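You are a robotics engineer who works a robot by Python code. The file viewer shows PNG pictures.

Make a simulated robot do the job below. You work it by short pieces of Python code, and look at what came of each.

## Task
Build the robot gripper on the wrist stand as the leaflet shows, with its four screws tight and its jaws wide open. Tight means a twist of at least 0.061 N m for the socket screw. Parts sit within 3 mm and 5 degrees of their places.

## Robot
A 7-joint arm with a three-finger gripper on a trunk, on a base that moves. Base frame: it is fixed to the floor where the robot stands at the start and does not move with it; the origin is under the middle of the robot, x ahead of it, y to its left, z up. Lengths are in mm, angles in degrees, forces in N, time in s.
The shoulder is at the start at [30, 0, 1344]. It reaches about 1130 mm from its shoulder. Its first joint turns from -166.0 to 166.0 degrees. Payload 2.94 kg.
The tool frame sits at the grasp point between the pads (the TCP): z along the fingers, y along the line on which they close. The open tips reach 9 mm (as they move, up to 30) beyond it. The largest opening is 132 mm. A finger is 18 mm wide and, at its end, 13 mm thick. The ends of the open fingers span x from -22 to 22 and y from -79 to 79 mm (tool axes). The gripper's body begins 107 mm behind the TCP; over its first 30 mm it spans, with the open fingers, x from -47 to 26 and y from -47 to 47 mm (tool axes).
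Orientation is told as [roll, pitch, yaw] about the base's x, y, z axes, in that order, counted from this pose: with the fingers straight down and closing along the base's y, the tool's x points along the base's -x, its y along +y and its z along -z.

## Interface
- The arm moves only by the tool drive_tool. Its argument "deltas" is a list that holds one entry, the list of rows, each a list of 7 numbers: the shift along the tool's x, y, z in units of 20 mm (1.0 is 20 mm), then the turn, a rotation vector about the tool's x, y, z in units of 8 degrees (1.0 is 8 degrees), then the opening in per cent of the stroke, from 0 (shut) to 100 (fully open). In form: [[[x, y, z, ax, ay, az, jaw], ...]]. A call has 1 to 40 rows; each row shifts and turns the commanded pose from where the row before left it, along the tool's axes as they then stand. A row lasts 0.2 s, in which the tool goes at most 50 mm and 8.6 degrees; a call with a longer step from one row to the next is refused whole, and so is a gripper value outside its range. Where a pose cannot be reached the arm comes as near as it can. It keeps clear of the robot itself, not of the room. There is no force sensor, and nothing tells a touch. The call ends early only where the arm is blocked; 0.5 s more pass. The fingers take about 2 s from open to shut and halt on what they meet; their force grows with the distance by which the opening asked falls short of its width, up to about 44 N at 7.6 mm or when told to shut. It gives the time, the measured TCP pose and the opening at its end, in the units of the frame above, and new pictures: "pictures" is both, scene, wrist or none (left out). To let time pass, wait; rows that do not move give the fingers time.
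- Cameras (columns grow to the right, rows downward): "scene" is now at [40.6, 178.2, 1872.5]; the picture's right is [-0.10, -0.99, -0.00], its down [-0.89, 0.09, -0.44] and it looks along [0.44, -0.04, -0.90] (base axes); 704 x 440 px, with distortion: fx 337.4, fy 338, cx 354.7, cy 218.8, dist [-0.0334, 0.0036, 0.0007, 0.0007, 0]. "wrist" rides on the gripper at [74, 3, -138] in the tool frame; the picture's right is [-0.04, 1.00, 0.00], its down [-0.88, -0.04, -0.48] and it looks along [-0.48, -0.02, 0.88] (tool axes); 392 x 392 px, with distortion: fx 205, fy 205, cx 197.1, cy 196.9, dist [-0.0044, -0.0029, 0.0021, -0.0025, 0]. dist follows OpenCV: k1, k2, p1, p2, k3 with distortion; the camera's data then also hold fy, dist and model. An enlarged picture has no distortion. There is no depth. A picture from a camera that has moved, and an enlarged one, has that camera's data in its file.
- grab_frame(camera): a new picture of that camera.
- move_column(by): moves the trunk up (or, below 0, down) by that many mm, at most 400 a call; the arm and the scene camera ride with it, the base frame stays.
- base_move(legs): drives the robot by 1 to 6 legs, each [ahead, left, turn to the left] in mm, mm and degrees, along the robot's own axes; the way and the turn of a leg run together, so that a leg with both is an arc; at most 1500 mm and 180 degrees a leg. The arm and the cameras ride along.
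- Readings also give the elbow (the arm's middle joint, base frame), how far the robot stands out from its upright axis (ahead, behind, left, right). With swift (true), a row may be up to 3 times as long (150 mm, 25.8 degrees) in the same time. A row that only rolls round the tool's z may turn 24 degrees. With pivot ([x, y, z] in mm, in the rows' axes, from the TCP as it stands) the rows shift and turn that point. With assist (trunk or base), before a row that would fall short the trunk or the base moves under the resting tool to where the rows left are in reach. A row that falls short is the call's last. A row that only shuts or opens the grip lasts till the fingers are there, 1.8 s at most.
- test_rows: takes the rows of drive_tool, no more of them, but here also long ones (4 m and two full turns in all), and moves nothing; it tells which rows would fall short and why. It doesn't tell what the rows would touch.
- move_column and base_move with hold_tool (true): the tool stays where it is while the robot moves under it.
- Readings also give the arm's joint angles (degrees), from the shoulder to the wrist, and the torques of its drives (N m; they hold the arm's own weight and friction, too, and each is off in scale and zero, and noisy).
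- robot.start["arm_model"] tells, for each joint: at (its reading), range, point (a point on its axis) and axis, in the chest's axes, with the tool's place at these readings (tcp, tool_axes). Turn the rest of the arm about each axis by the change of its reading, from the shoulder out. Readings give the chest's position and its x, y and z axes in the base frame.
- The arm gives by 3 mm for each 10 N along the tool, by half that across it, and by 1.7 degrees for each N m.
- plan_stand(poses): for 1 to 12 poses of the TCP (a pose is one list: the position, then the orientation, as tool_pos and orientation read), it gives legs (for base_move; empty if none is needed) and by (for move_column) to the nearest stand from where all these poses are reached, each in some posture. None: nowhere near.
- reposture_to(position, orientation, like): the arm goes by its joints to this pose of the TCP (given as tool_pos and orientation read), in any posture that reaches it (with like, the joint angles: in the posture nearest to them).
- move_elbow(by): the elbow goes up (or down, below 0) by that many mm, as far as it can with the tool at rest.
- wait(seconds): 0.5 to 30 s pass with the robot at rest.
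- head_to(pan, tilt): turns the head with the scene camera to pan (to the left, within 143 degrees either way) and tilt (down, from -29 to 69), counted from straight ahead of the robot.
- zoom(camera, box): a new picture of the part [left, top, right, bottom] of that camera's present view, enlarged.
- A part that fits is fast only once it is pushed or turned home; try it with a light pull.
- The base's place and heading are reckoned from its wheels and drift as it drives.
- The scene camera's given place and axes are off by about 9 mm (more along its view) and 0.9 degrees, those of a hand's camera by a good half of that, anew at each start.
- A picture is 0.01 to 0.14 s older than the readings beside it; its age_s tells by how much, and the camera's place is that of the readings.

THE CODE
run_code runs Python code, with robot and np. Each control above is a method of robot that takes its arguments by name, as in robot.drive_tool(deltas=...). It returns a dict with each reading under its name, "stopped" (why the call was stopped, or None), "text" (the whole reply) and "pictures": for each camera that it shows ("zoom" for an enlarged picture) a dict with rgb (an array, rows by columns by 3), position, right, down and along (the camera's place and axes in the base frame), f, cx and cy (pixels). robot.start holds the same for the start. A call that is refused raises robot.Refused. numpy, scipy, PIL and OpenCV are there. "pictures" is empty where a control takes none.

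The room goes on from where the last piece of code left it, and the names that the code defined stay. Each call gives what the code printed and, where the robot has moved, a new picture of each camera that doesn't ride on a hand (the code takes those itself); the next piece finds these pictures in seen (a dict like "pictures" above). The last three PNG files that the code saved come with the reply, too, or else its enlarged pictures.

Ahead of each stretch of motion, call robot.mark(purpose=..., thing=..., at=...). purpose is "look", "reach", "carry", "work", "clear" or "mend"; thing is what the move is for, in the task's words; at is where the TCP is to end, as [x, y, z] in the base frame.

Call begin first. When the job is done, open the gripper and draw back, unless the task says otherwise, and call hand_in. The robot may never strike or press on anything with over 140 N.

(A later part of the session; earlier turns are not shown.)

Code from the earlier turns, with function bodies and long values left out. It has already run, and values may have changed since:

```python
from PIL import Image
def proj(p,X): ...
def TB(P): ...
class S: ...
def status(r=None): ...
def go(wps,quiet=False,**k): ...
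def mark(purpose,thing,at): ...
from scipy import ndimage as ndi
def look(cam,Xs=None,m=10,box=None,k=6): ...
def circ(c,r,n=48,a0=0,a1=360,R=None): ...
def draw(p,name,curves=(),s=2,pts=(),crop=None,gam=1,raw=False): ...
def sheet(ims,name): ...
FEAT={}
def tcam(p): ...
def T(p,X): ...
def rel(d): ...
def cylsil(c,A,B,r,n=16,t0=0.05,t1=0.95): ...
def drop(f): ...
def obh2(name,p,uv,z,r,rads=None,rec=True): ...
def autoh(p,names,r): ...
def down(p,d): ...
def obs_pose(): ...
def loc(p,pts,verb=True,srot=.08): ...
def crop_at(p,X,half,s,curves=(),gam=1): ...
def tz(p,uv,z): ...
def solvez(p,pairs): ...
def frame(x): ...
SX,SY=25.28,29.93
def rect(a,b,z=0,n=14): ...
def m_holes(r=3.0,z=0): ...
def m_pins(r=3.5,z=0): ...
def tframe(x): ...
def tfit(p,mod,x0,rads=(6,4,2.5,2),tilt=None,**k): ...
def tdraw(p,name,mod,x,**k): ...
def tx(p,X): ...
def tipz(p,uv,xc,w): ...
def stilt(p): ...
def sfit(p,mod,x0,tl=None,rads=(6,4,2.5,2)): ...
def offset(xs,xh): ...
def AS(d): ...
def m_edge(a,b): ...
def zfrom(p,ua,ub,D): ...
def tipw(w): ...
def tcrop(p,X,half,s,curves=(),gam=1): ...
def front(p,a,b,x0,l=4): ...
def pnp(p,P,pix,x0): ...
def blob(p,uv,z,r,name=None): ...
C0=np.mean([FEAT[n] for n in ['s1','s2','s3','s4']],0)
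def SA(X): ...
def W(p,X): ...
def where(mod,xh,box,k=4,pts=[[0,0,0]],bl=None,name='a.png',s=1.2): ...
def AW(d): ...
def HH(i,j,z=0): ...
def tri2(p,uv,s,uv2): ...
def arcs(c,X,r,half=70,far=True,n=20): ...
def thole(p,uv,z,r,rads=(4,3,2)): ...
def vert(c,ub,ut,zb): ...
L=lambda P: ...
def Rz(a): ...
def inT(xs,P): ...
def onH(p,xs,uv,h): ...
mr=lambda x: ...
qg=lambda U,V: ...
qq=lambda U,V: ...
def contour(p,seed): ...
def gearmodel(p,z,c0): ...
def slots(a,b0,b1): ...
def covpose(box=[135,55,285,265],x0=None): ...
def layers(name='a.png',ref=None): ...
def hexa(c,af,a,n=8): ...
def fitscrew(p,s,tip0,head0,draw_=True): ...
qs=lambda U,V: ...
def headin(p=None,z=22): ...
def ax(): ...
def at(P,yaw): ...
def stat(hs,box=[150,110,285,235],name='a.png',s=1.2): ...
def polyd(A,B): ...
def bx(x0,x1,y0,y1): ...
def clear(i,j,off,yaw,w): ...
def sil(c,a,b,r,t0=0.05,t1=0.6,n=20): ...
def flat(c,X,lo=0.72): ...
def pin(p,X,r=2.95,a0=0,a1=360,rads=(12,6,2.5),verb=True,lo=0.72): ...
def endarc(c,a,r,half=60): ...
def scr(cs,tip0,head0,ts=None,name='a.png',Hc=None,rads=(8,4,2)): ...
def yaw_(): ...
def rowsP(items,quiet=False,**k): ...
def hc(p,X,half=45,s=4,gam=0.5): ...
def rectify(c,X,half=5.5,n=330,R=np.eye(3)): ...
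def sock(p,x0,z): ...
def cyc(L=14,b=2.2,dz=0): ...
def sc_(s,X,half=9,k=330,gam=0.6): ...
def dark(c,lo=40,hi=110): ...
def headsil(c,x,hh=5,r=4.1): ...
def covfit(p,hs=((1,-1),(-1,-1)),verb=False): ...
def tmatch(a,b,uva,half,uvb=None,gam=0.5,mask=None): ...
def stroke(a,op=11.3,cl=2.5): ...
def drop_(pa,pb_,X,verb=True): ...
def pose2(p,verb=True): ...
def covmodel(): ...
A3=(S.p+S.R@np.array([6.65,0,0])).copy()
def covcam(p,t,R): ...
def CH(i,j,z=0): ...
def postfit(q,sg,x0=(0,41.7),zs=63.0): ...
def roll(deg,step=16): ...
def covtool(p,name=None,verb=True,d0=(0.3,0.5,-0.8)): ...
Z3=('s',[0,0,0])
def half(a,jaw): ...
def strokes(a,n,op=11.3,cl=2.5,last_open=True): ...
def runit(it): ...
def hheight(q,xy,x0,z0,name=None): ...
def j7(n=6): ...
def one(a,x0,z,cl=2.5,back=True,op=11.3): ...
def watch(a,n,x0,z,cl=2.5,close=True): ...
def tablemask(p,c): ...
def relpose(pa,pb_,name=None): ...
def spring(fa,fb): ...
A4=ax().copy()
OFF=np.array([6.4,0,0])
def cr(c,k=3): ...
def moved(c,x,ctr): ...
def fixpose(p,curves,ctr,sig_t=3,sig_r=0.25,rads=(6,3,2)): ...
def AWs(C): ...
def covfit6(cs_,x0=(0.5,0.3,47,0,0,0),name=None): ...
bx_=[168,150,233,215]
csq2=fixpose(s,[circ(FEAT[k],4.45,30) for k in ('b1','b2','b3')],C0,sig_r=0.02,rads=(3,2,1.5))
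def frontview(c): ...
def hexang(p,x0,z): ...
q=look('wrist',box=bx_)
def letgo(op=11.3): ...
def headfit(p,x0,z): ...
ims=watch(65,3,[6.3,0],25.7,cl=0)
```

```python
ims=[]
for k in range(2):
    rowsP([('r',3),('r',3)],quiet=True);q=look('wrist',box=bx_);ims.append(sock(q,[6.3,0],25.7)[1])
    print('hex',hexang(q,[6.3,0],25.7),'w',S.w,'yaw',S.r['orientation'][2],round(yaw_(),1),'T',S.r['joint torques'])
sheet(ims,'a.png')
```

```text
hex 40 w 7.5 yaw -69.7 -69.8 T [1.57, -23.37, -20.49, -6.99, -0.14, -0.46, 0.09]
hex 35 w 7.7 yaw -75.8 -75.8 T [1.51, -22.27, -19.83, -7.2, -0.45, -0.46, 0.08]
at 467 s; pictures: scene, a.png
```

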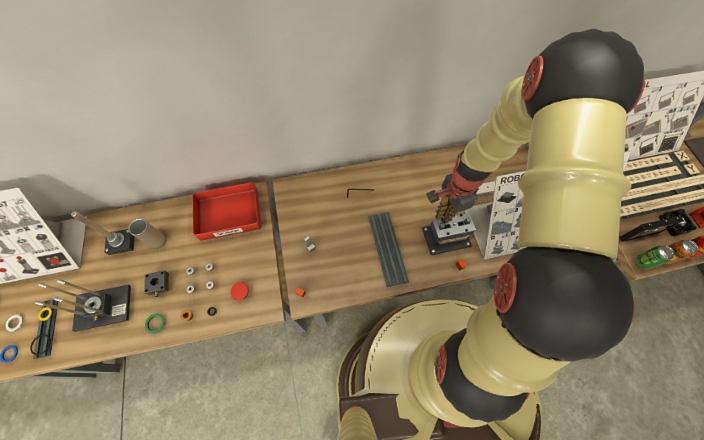

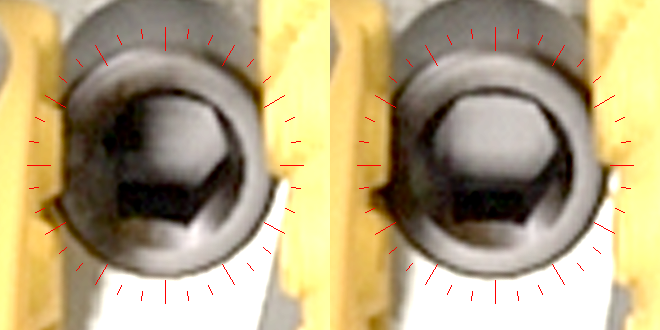

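```python
ims=[];q0=look('wrist',box=bx_);x0_,I=sock(q0,[6.3,0],25.7);print(x0_,S.r['joint torques'],S.pm);ims.append(I)
for k in range(3):
    rowsP([('s',[0,0,-1.0]),('s',[0,0,-1.0])],quiet=True);q=look('wrist',box=bx_);x,I=sock(q,[6.3,0],25.7);ims.append(I)
    print(x,'w',S.w,'z',S.pm[2],S.p[2].round(1),'T',S.r['joint torques'])
    if x[0]-x0_[0]>0.45 or S.w<6: break
sheet(ims,'a.png')
```

```text
[3.9 0.1] [1.51, -22.27, -19.83, -7.2, -0.45, -0.46, 0.08] [ 465.1 -129.5  976.5]
[3.9 0.1] w 7.5 z 976.5 979.2 T [1.46, -25.21, -21.06, -7.02, -0.41, -0.41, 0.19]
[3.85 0.1 ] w 7.5 z 976.5 981.2 T [1.72, -27.19, -22.54, -7.03, -0.47, -0.04, 0.15]
[3.8  0.15] w 7.5 z 976.7 983.2 T [2.14, -28.55, -23.78, -7.23, -0.42, 0.28, 0.1]
at 468 s; pictures: scene, a.png
```

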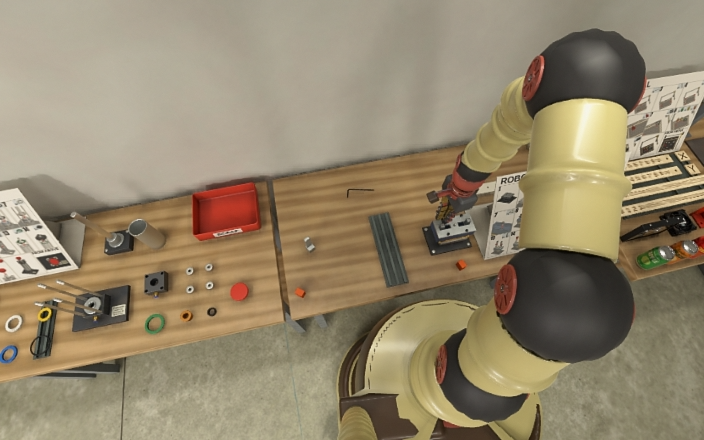

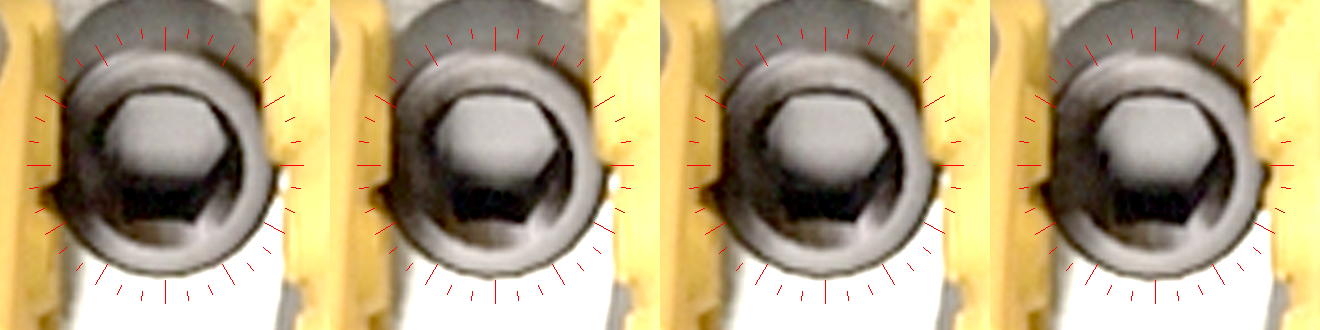

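```python
A2=ax().copy();A2[2]=977.2
A1=(A2+AS([-2*SX,0,0])+A4+AS([0,2*SY,0]))/2;A1[2]=978.2;print(SA(A2),SA(A4),SA(A1))
mark('clear','screw',S.p+[0,0,24])
rowsP([('j',11.3)],quiet=True)
OFF=np.array([-6.4,0,0]);tgt=at(A1,84);p0=S.p.copy()
mark('reach','screw',tgt)
go([(np.r_[p0[:2],1006],None,None,14),(tgt+[0,0,30],62,None,30),(tgt+[0,0,7],84,None,10),(tgt,None,None,4)],blend=7,w=8.4)
bx_=[168,160,233,225]
q=look('wrist',box=[110,100,290,250]);x,I=sock(q,[-6.4,0],23.0);print(x,hexang(q,[-6.4,0],23.0))
try: t,R=covtool(q,'a.png');print(R.T@(np.array([x[0],x[1],23.0])-t))
except Exception as e: print(e);draw(q,'a.png',s=1)
I.save('b.png')
```

```text
[25.38 28.33 78.27] [-24.48 -31.07  78.07] [-24.83  28.56  79.27]
t 474.8 pos [ 413.2 -136.9  978.1] d [ 1.18  1.88 -0.1 ] ori [-0.2, 0.3, 84.0] cmd [ 0.  0. 84.] w 11.2 stop None 
  J [19.8, 12.0, 48.8, 105.5, -0.9, 13.2, -103.0] T [-1.16, -20.05, -17.91, -5.23, -0.08, -0.06, 0.06]
[-7.25  0.25] 20
cover z at screw 30.96 TCP in cover [-26.94  23.64  30.99] rot [-0.49 -0.32 -0.59] n 122
[-25.39  30.6    7.95]
at 475 s; pictures: scene, a.png, b.png
```

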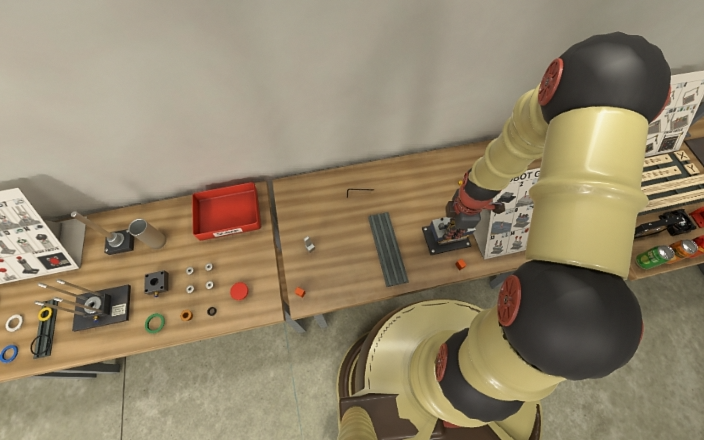

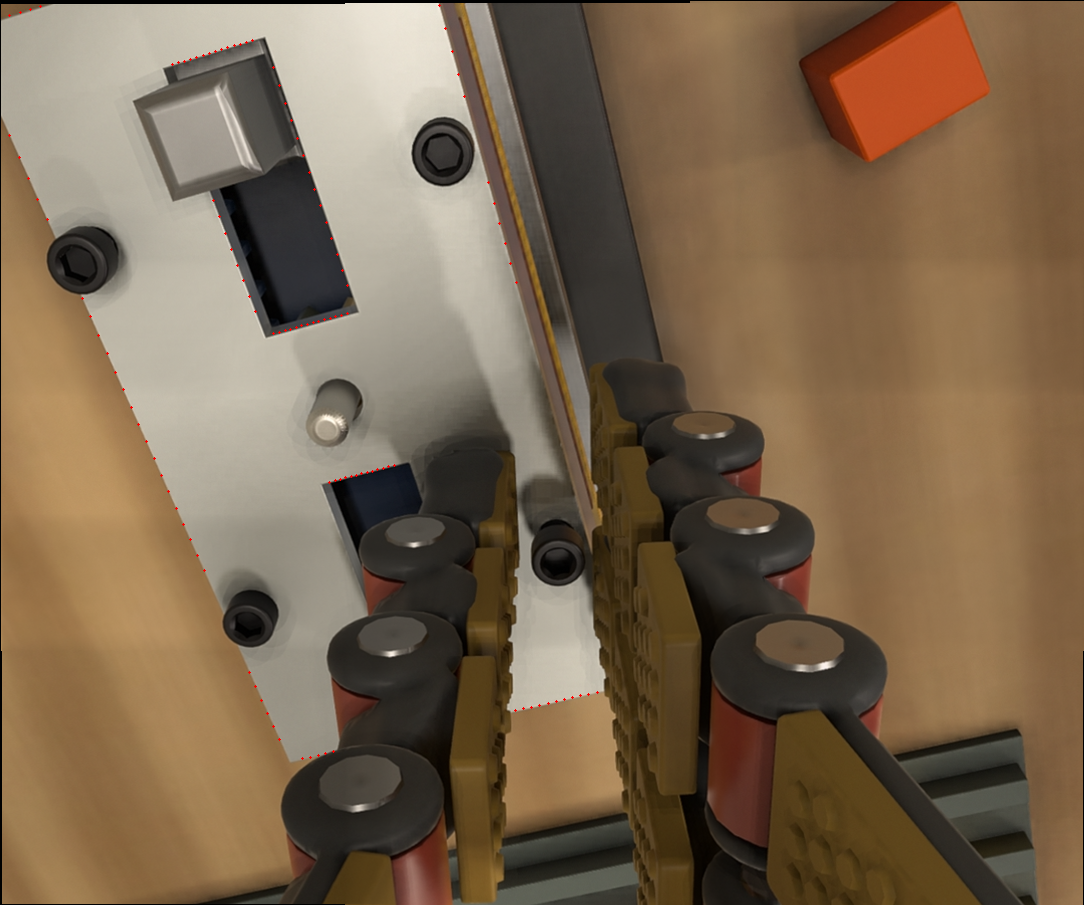

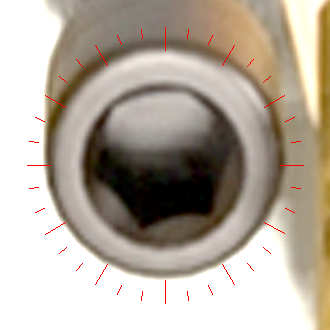

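```python
pf0=q
mark('work','screw',at(ax(),104))
rowsP([('s',[-0.35,0.2,0])]+roll(-20)+[('j',2.5),('s',[0,0,0.8])]+half(104,11.3)+[('s',[0,0,-0.5])],quiet=True)
pf1=look('wrist',box=bx_);x,I1=sock(pf1,[-6.4,0],22.3);print(x,S.r['joint torques'])
rowsP(half(-104,11.3)[:-1])
pf2=look('wrist',box=[110,100,290,250]);x,I2=sock(pf2,[-6.4,0],22.3);print(x)
t,R=covtool(pf2,'a.png');print(R.T@(np.array([x[0],x[1],22.3])-t))
sheet([I1,I2],'b.png')
```

```text
[-8.05  0.1 ] [-0.64, -18.85, -17.7, -4.89, 0.02, 0.0, 0.02]
t 480.8 pos [ 415.6 -137.2  976.4] d [ 1.53  1.05 -1.5 ] ori [0.2, 0.0, 104.1] cmd [  0.   0. 104.] w 11.5 stop None 
  J [19.7, 12.8, 49.1, 104.5, -0.7, 13.5, -123.1] T [-0.29, -20.23, -17.98, -5.06, 0.07, -0.05, 0.11]
[-6.2 -0.1]
cover z at screw 31.10 TCP in cover [-24.81  23.77  31.11] rot [-0.04 -0.09 -0.5 ] n 97
[-25.46  29.91   8.8 ]
at 481 s; pictures: scene, a.png, b.png
```

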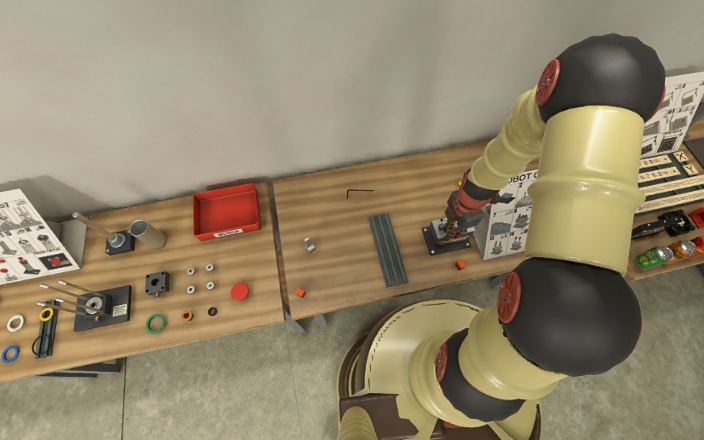

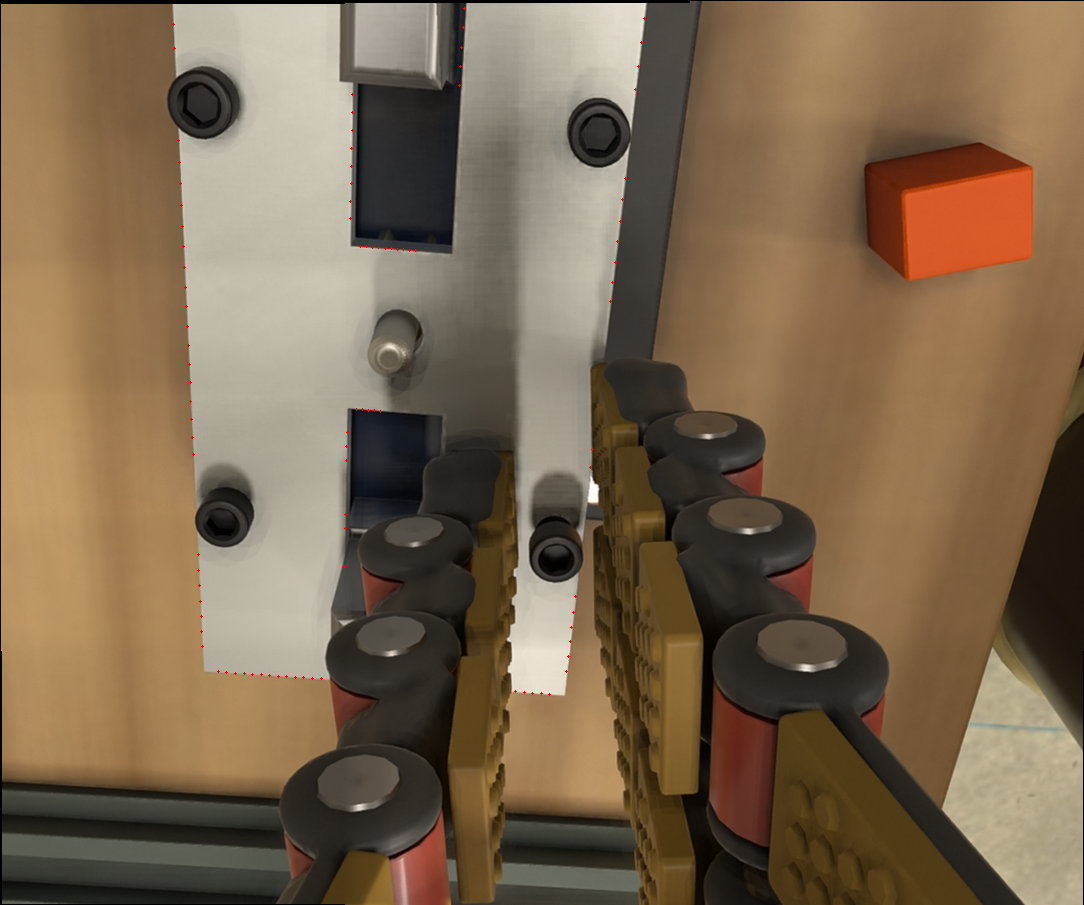

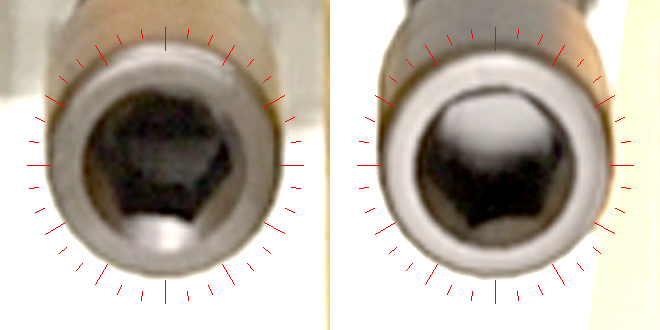

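```python
rowsP([('s',S.R.T@AS([0.7,0,-0.3]),2.5),Z3,Z3],quiet=True)
runit(strokes(104,5))
pf3=look('wrist',box=[110,100,290,250]);Y,I=hheight(pf3,[-25.46,29.91],[-6.2,0.3],23.5,'a.png');print(hexang(pf2,[-6.2,0],22.3),hexang(pf3,[-6.2,.3],23.5))
```

```text
t 499.5 pos [ 414.9 -136.2  976.4] d [ 0.13  1.97 -1.2 ] ori [0.2, 0.1, 104.2] cmd [  0.   0. 104.] w 11.5 stop None 
  J [19.6, 13.8, 47.6, 105.2, -0.7, 13.2, -123.1] T [-1.18, -20.75, -17.64, -4.8, -0.1, -0.12, 0.06]
cover z at screw 31.01 TCP in cover [-23.45  23.27  31.02] rot [-0.05 -0.07 -0.51] n 91
head in tool [-6.87  1.09 23.15] in cover [-25.36  29.93   7.86]
21 49
at 500 s; pictures: scene, a.png
```

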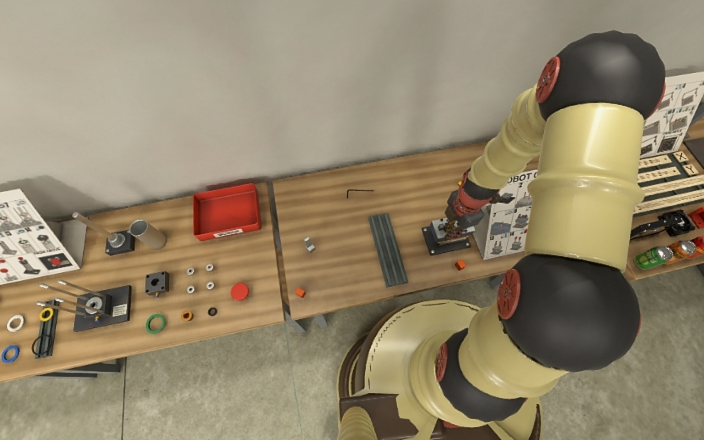

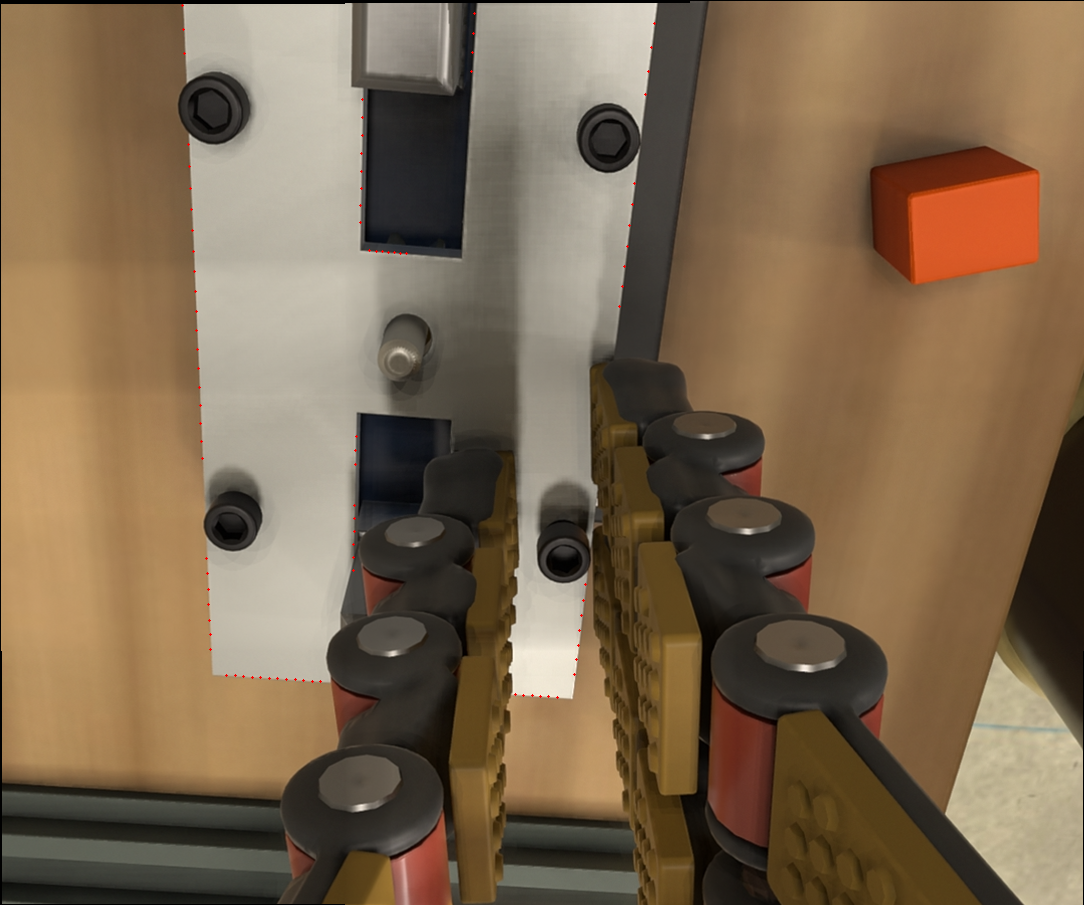

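```python
rowsP([('s',S.R.T@AS([-0.45,0.2,-0.2]),2.5),Z3,Z3],quiet=True)
runit(strokes(104,12))
pf4=look('wrist',box=[110,100,290,250]);Y,I=hheight(pf4,[-25.46,29.91],[-6.4,0.3],25.5,'a.png');print(hexang(pf4,[-6.4,.3],25.5));I.save('b.png')
```

```text
t 541.1 pos [ 415.9 -137.1  976.5] d [ 1.6   0.93 -0.9 ] ori [0.1, 0.1, 104.2] cmd [  0.   0. 104.] w 10.8 stop None 
  J [19.6, 14.2, 47.0, 105.8, -0.4, 12.8, -123.5] T [-1.42, -19.95, -17.35, -4.39, 0.0, 0.12, 0.03]
cover z at screw 30.80 TCP in cover [-23.95  23.81  30.81] rot [-0.12 -0.02 -0.36] n 97
head in tool [-6.26  0.3  25.72] in cover [-24.99  29.98   5.08]
45
at 541 s; pictures: scene, a.png, b.png
```

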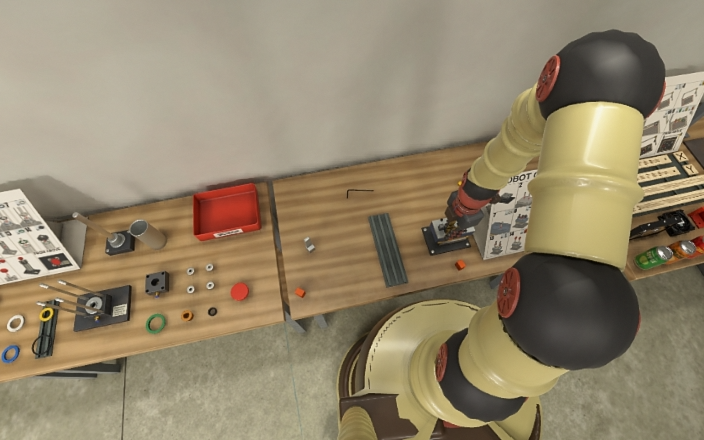

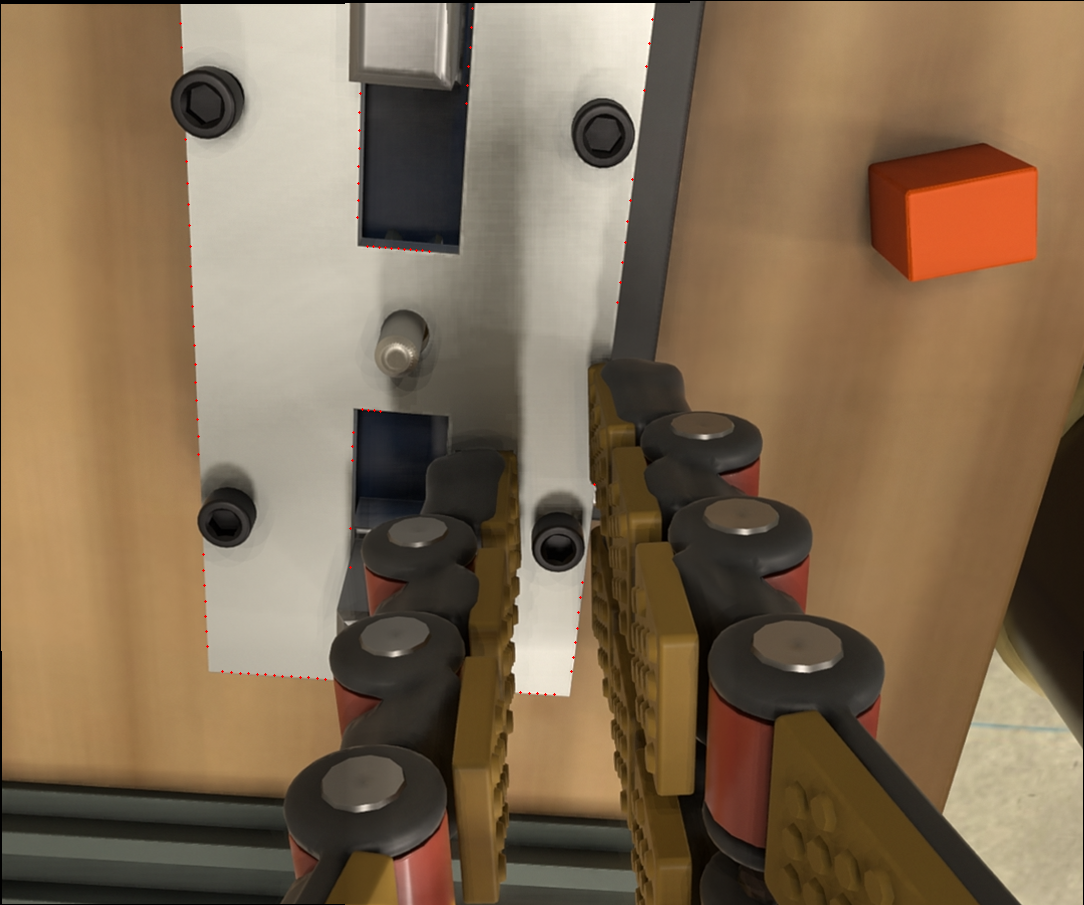

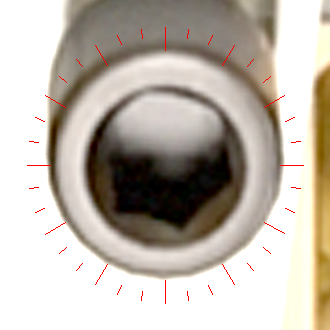

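```python
def final(a,n,x0,z=25.7,close=True):
    if close: rowsP([('j',0)],quiet=True)
    q=look('wrist',box=bx_);x,I=sock(q,x0,z);ims=[I];h0=hexang(q,x0,z);print('start hex',h0,x.round(1),'w',S.w,'J7',S.r['joint torques'][6]);slip=False
    for k in range(n):
        rowsP(roll(a/n),quiet=True);q=look('wrist',box=bx_);x,I=sock(q,x0,z);ims.append(I);h=hexang(q,x0,z)
        print('hex',h,x.round(1),'w',S.w,'yaw',round(yaw_(),1),'T',S.r['joint torques'])
        if 20<h<51 and abs((h-h0+30)%60-30)>7: print('slip');slip=True;break
    return ims,h,slip
ims,h,slip=final(104,4,[-6.3,0])
sheet(ims,'a.png')
```

```text
start hex 47 [-6.1  0. ] w 7.6 J7 0.07
hex 48 [-6.1  0.1] w 7.6 yaw 78.0 T [-0.19, -20.52, -17.29, -4.56, 0.02, -0.1, 0.1]
hex 47 [-6.1 -0.1] w 7.6 yaw 52.0 T [0.02, -20.9, -17.4, -3.33, 0.04, 0.38, 0.04]
hex 47 [-6.   0.1] w 7.6 yaw 26.0 T [-0.5, -18.66, -16.15, -3.38, -0.21, 0.59, 0.21]
hex 48 [-6.  0.] w 7.6 yaw -0.0 T [-1.51, -18.55, -15.35, -2.12, 0.08, 0.87, 0.09]
at 546 s; pictures: scene, a.png
```

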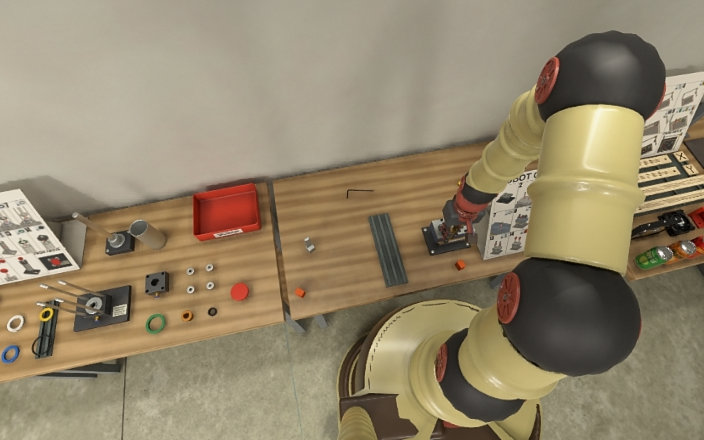

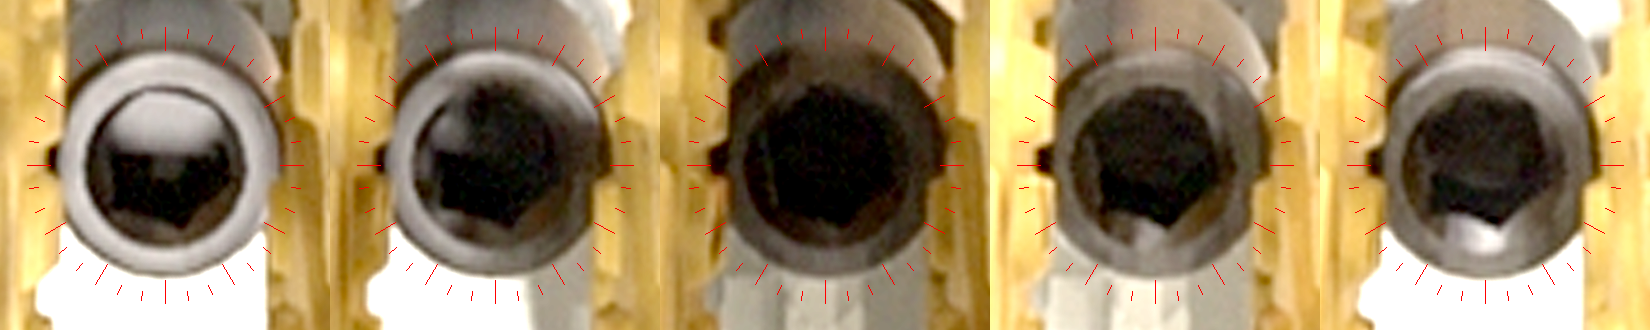

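```python
rowsP([('j',11.3),('s',S.R.T@AS([0.3,0,0]))]+roll(-73),quiet=True)
ims,h,slip=final(72,4,[-6.3,0])
sheet(ims,'a.png')
```

```text
start hex 1 [-6.1  0. ] w 6.7 J7 0.06
hex 5 [-8.8 -0.4] w 7.1 yaw 55.0 T [-1.99, -20.05, -18.35, -5.73, 0.26, -0.36, 0.05]
hex 56 [-6.  0.] w 7.1 yaw 37.0 T [-1.15, -20.03, -16.84, -3.85, 0.09, 0.06, 0.11]
hex 55 [-5.9  0. ] w 7.1 yaw 19.0 T [-1.64, -18.85, -16.19, -3.48, 0.2, 0.58, 0.08]
hex 55 [-5.9  0. ] w 7.1 yaw 1.0 T [-1.24, -18.64, -16.49, -3.62, -0.05, 0.5, 0.29]
at 553 s; pictures: scene, a.png
```

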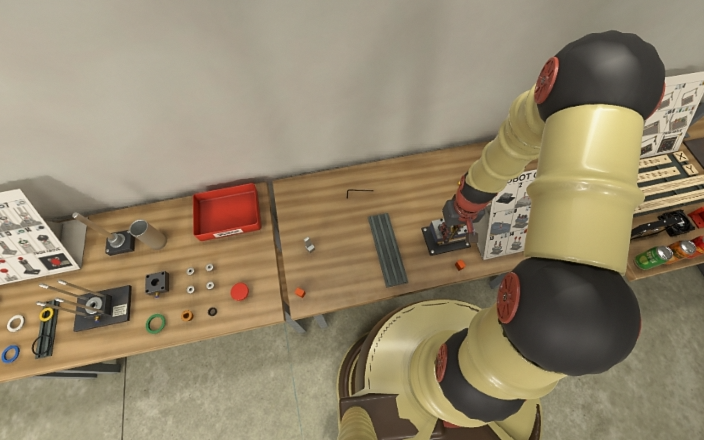

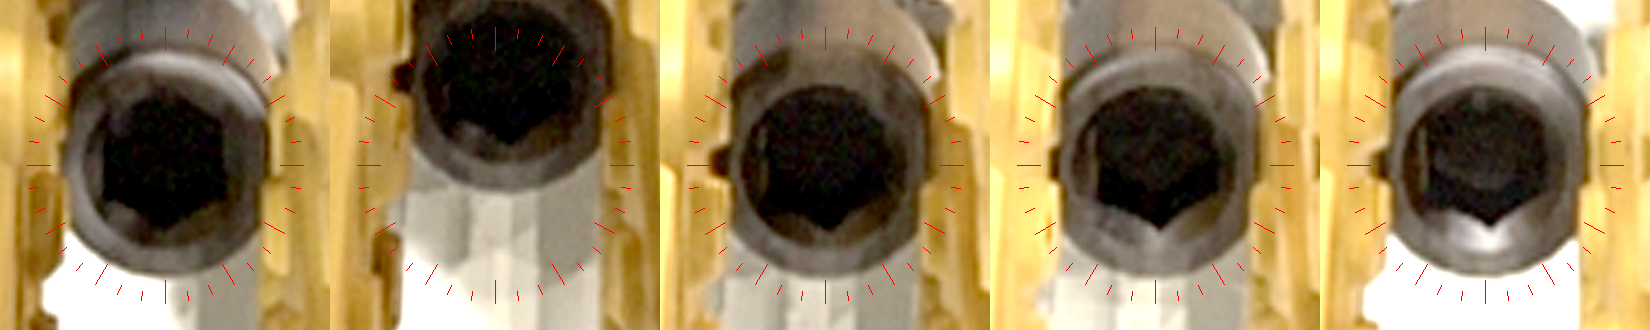

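```python
rowsP([('j',11.3)]+roll(-66),quiet=True)
ims,h,slip=final(66,4,[-6.1,0])
sheet(ims,'a.png')
```

```text
start hex 1 [-5.7 -0.1] w 6.5 J7 0.04
hex 54 [-5.7  0. ] w 7.1 yaw 50.5 T [0.03, -19.83, -17.99, -5.24, -0.03, -0.19, 0.19]
hex 41 [-5.4  0.1] w 8.1 yaw 34.0 T [-1.66, -18.92, -16.35, -3.06, -1.09, 0.36, 0.89]
slip
at 558 s; pictures: scene, a.png
```

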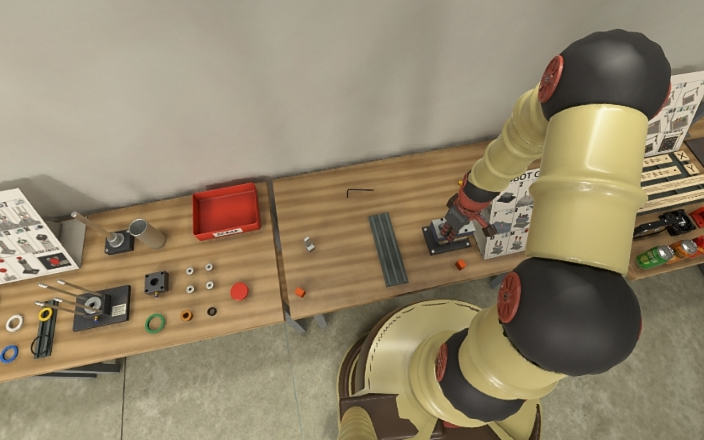

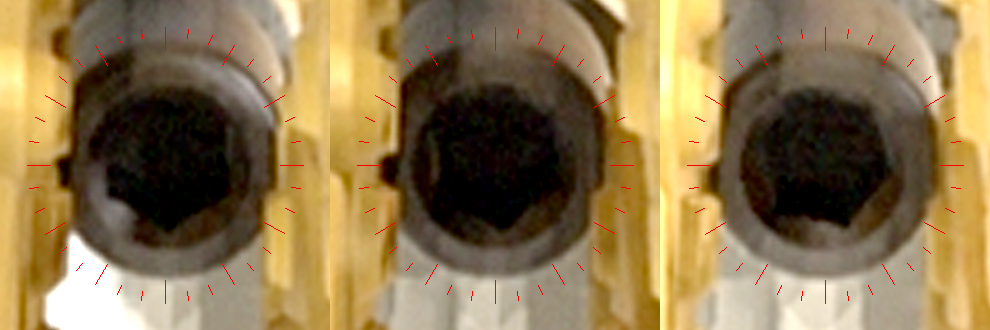

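```python
mark('clear','screw',S.p+[0,0,28])
x=letgo()
A1=ax().copy();print(SA(A1),SA(A3))
OFF=np.array([6.4,0,0]);A3[2]=977.4;tgt=at(A3,34);p0=S.p.copy()
mark('reach','screw',tgt)
go([(np.r_[p0[:2],1006],None,None,14),(tgt+[0,0,30],34,None,30),(tgt+[0,0,7],None,None,10),(tgt,None,None,4)],blend=7,w=8.4)
bx_=[168,150,233,215]
pg0=look('wrist',box=[110,90,290,240]);x,I=sock(pg0,[6.4,0],22.2);print(x,hexang(pg0,[6.4,0],22.2))
t,R=covtool(pg0,'a.png');print(R.T@(np.array([x[0],x[1],22.2])-t))
I.save('b.png')
```

```text
[-1.66, -18.92, -16.35, -3.06, -1.09, 0.36, 0.89] [-1.12, -20.68, -17.94, -4.63, -0.06, -0.12, 0.09]
n 117 shift [-1.1  0.  -0.5] rot [-0.    0.01 -0.17] med 0.14 -> twist held 0.098 N m
side force on hand (tool) [-6.1 -4.1] -> about screw axis 0.125
[-24.4   29.14  78.47] [ 25.99 -31.52  77.77]
t 561.7 pos [ 475.9 -181.3  977.1] d [ 0.18  1.01 -0.3 ] ori [-0.2, -0.1, 34.0] cmd [ 0.  0. 34.] w 11.5 stop None 
  J [22.3, 20.3, 42.9, 96.8, 0.1, 19.5, -56.3] T [-0.89, -23.87, -19.56, -6.64, -0.04, -0.11, 0.05]
[6.2 0.6] 3
cover z at screw 30.94 TCP in cover [ 31.56 -27.42  30.9 ] rot [-0.05 -0.34 -0.65] n 148
[ 25.65 -29.77   8.74]
at 562 s; pictures: scene, a.png, b.png
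```

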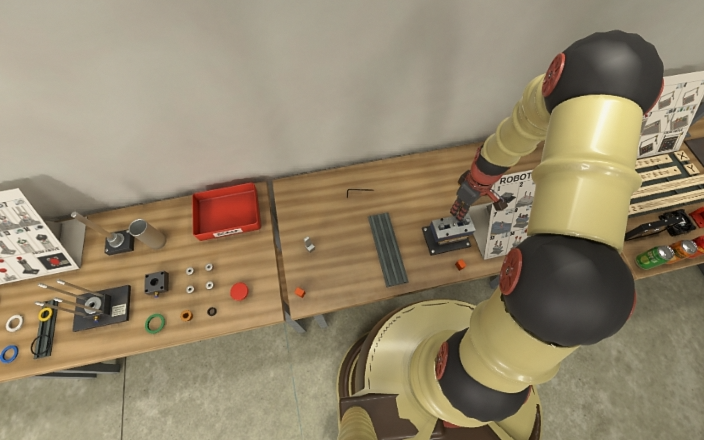

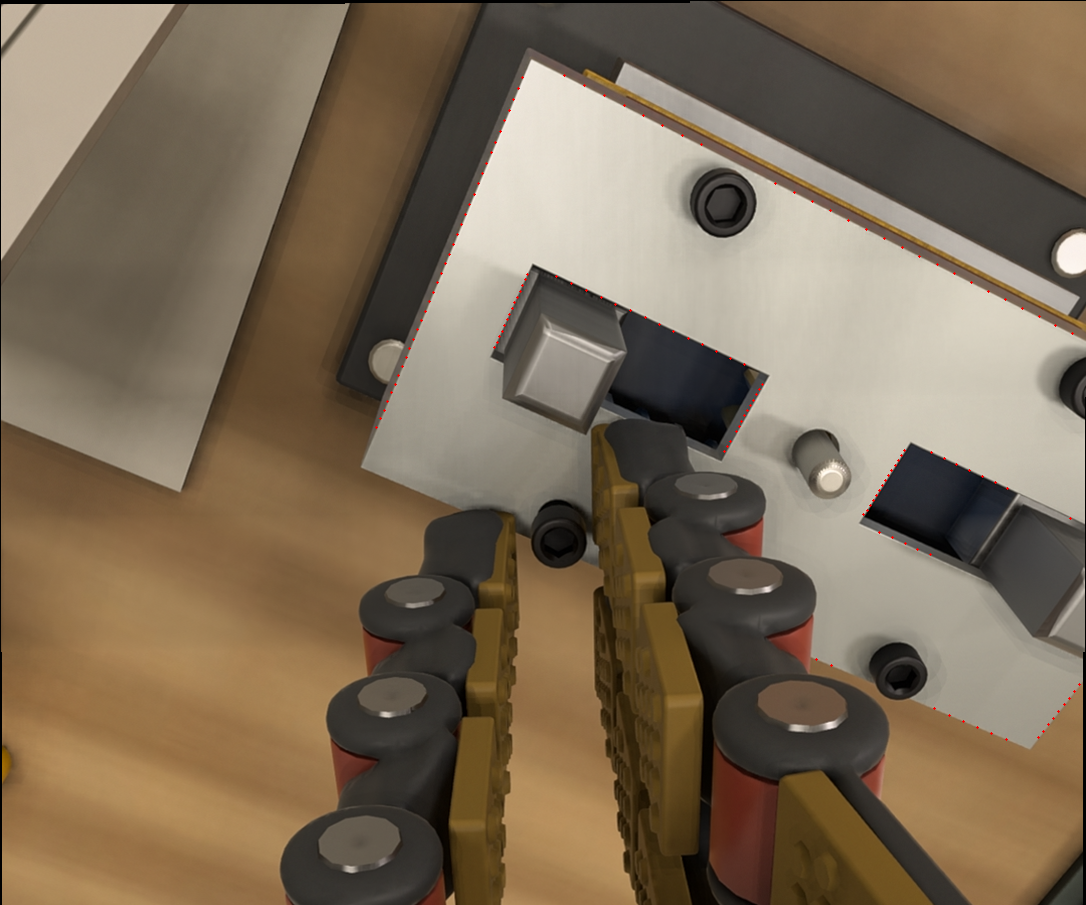

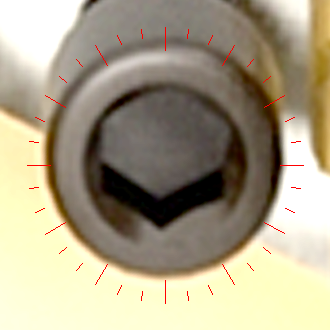

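```python
mark('work','screw',at(ax(),50))
def half5(a,jaw): 
    sg=np.sign(a);return [('r',sg*17)]*3+[('r',a-sg*51,jaw),Z3]
def strokes5(a,n,op=11.3,cl=2.5):
    it=[]
    for k in range(n): it+=half5(a,op)+half5(-a,cl if k<n-1 else op)
    return it
def runit(it,n=40):
    for i in range(0,len(it),n): r=rowsP(it[i:i+n],quiet=True)
    status();return r
rowsP([('s',[-0.2,0.45,0.1]),('r',-16),('j',2.5)]+half5(58,11.3),quiet=True)
q=look('wrist',box=bx_);print(sock(q,[6.4,0],22.3)[0],S.r['joint torques'])
sl=look('scene',box=[440,140,520,220]);draw(sl,'b.png',s=1.8)
rowsP(half5(-58,11.3)[:-1])
pg1=look('wrist',box=[110,90,290,240]);x,I=sock(pg1,[6.4,0],22.3);print(x,hexang(pg1,[6.4,0],22.3))
t,R=covtool(pg1,'a.png');print(R.T@(np.array([x[0],x[1],22.3])-t))
```

```text
[ 6.   -0.25] [-0.99, -24.12, -19.56, -6.47, 0.07, -0.09, -0.01]
t 566.0 pos [ 476.4 -179.7  976.8] d [ 1.96  0.81 -0.5 ] ori [-0.1, 0.2, 50.2] cmd [ 0.  0. 50.] w 11.5 stop None 
  J [22.0, 20.3, 42.9, 97.1, -0.4, 19.5, -71.9] T [-1.0, -23.47, -18.11, -5.31, -0.13, 0.09, 0.06]
[6.3  0.45] 11
cover z at screw 32.17 TCP in cover [ 30.23 -25.45  32.11] rot [-1.02 -0.49 -0.65] n 107
[ 25.45 -29.83   9.86]
at 566 s; pictures: scene, b.png, a.png
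```

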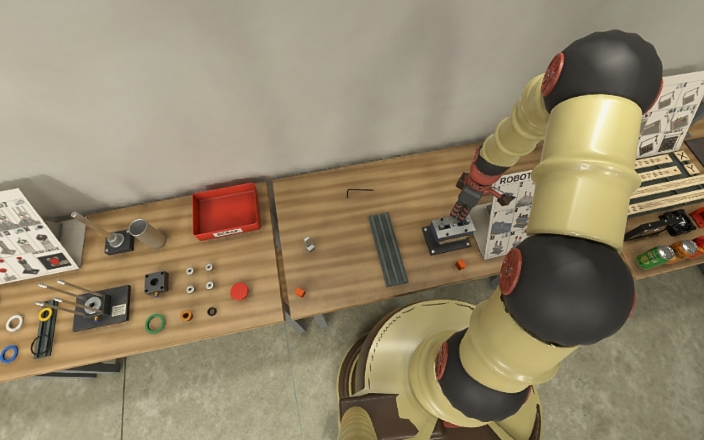

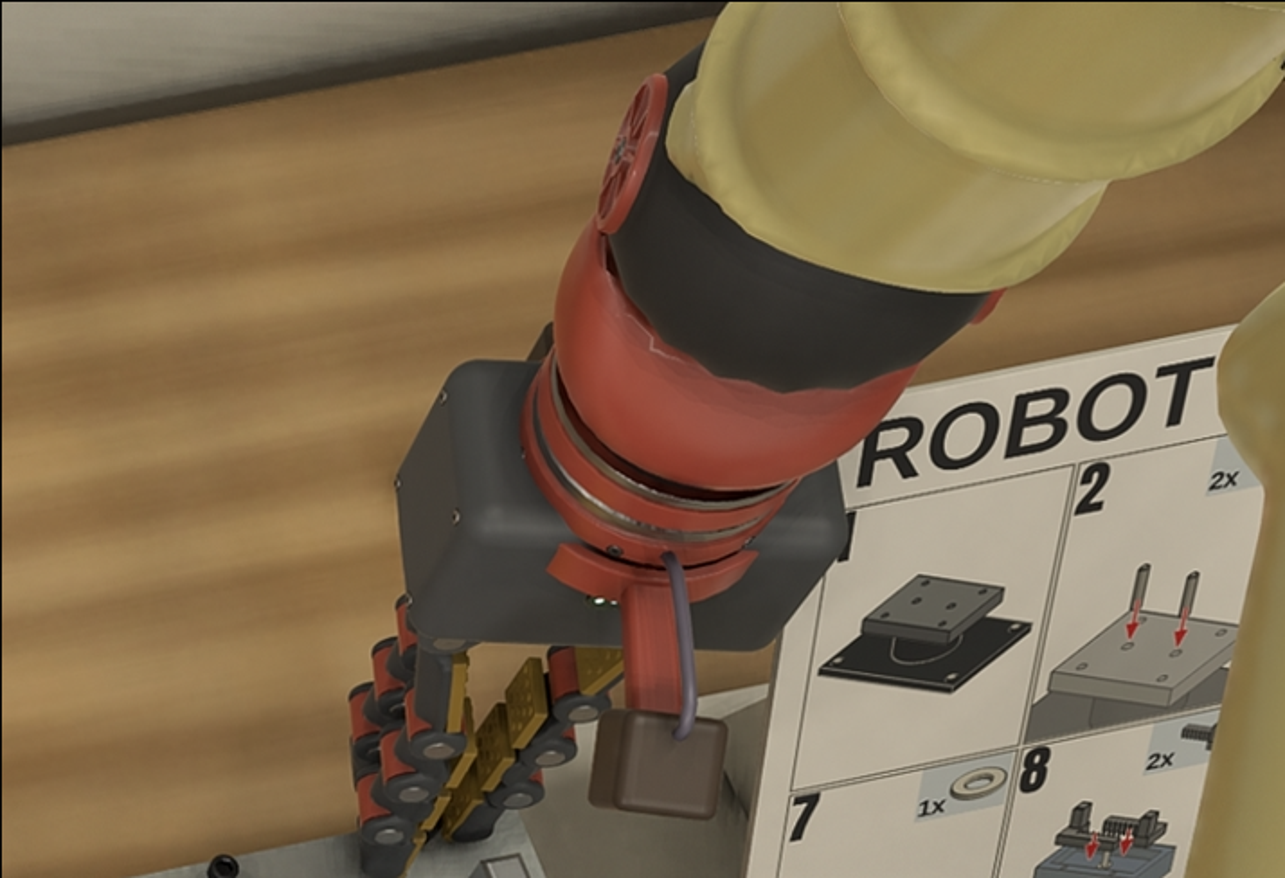

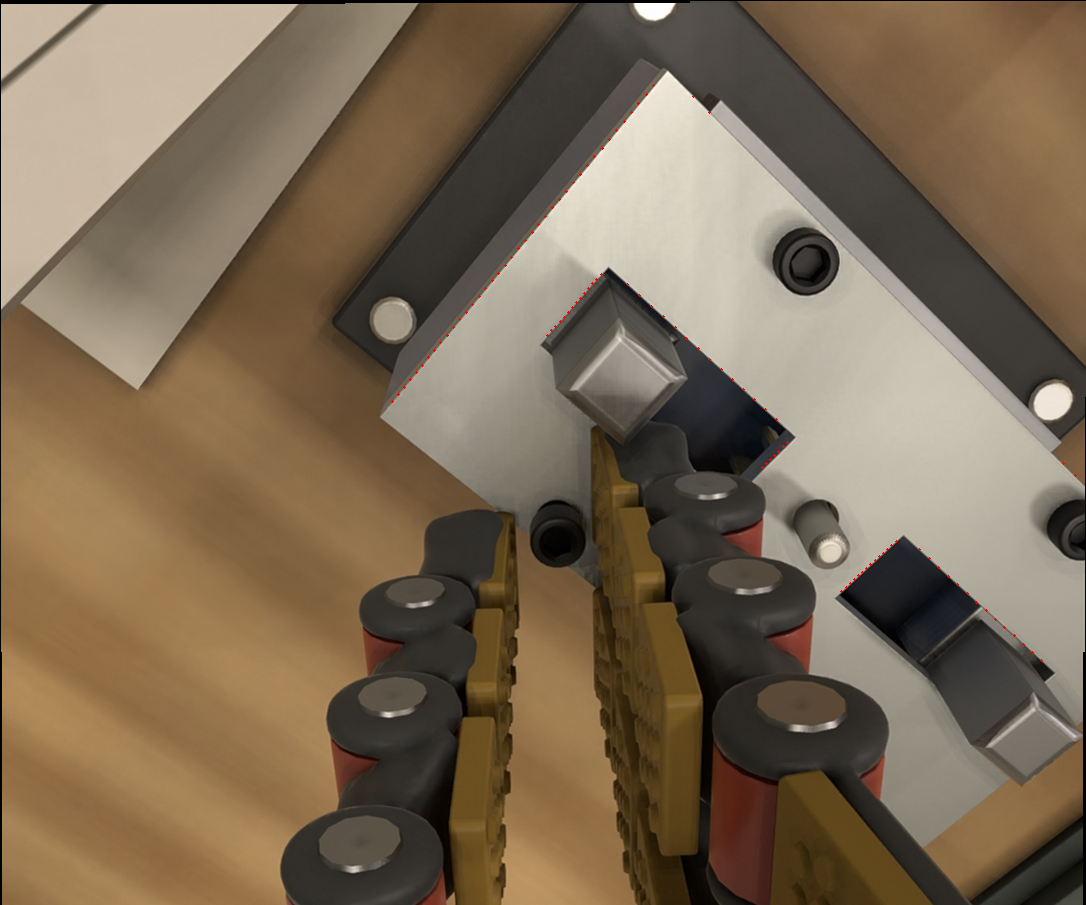

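```python
sA0=look('scene',box=[490,190,540,260])
rowsP([('j',2.5)],quiet=True)
runit(strokes5(58,16))
pg2=look('wrist',box=[110,90,290,240]);x,I=sock(pg2,[6.4,0],24.2);print(x,hexang(pg2,[6.4,0],24.2))
def rel_h(pa,pb_,xa,za,z0):
    """drop of the head between two wrist pictures at the same yaw, against the fixed front screw and post"""
    c=tcam(pa);xb,_=headfit(pb_,xa,z0);xa_,_=headfit(pa,xa,z0);ua=proj(c,np.array([[*xa_,z0]]))[0];ub=proj(c,np.array([[*xb,z0]]))[0]
    return ua,ub
ua,ub=rel_h(pg1,pg2,[6.4,0.3],22.3,23)
print('head',(ub-ua).round(2),'post',(tmatch(pg1,pg2,[620,375],45)-[620,375]).round(2),'corner',(tmatch(pg1,pg2,[384,415],20)-[384,415]).round(2),'axle',(tmatch(pg1,pg2,[825,540],30)-[825,540]).round(2))
sA1=look('scene',box=[490,190,540,260]);print('leaflet px',(tmatch(sA0,sA1,[sA0['rgb'].shape[1]/2,250],60)-[sA0['rgb'].shape[1]/2,250]).round(2))
draw(pg2,'a.png',s=1)
```

```text
t 600.2 pos [ 475.6 -178.8  976.5] d [ 1.16  1.71 -0.8 ] ori [-0.1, -0.2, 50.2] cmd [ 0.  0. 50.] w 11.8 stop None 
  J [22.2, 19.2, 44.5, 96.2, 0.6, 19.6, -73.0] T [-1.38, -22.92, -19.46, -6.6, -0.04, -0.22, 0.05]
[ 6.05 -0.45] 56
head [-6.65 -3.53] post [-12.4   7.2] corner [-8.78  4.67] axle [-9.73  5.33]
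leaflet px [ 0.27 -0.11]
at 600 s; pictures: scene, a.png
```

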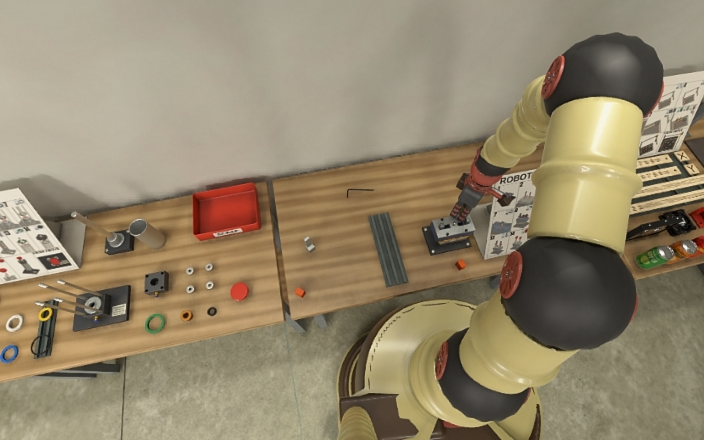

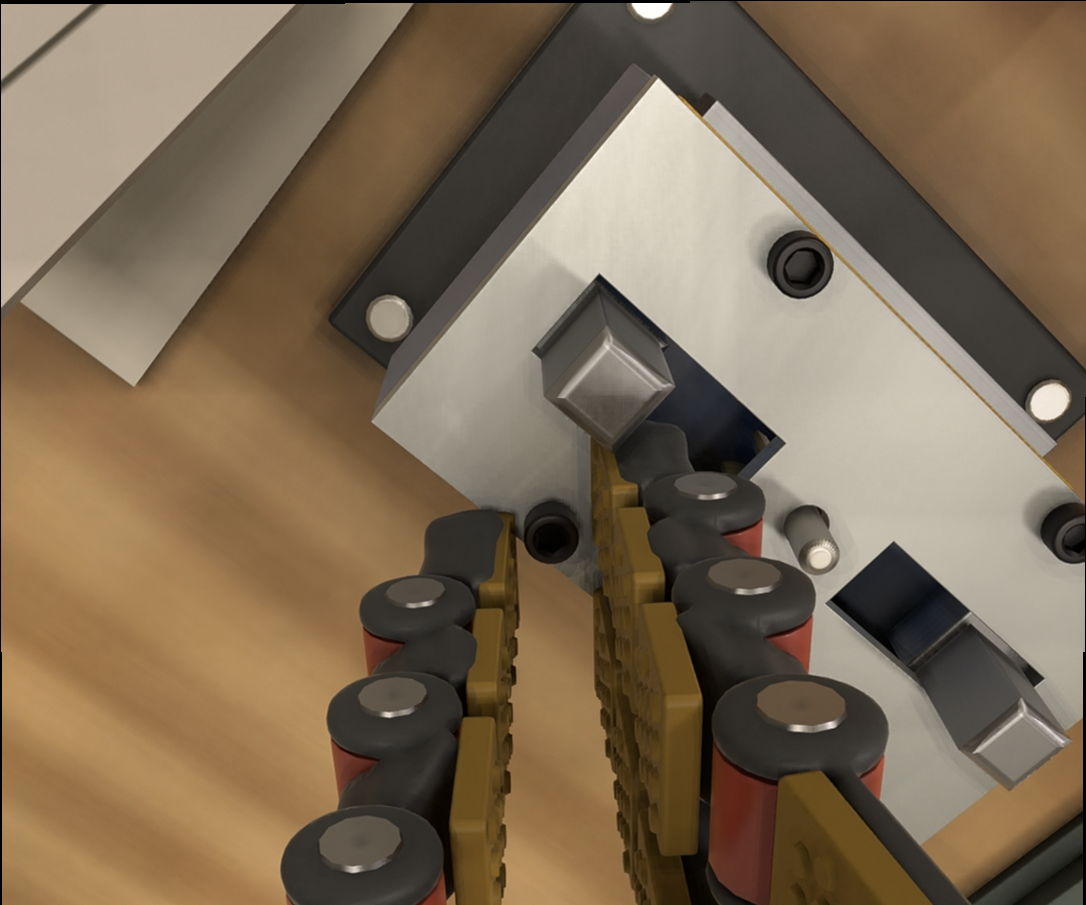

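```python
def stack(name='a.png'):
    s=look('scene',[AW([-45,75,-45]),AW([-45,-75,-45]),AW([45,75,-45]),AW([35,70,70]),AW([35,-70,70])],m=8)
    c=fixpose(s,[circ(FEAT[k],4.45,30) for k in ('b1','b2','b3')],C0,sig_r=0.02,rads=(3,2,1.5))
    x=covfit6([c]);return c,x
c3,x=stack()
o=Image.new('RGB',(1020,800))
for k,c in enumerate((csq2,c3)): o.paste(frontview(c),(0,400*k))
o.save('a.png')
uv=proj(c3,np.array([AW([0,0,30])]))[0]
draw(c3,'b.png',s=3,crop=[int(uv[0]-170),int(uv[1]-120),int(uv[0]+170),int(uv[1]+120)],raw=True,curves=[circ(AW([i*SX,j*SY,52]),4.1,24) for i,j in ((1,1),(-1,1),(-1,-1))])
```

```text
fit [ 0.64 -0.4  -1.47  0.    0.   -0.  ] n 96 med px 0.27
fit [ 1.26 -1.08 44.15 -0.23 -0.05  0.01] n 129 med px 0.04
at 600 s; pictures: a.png, b.png
```

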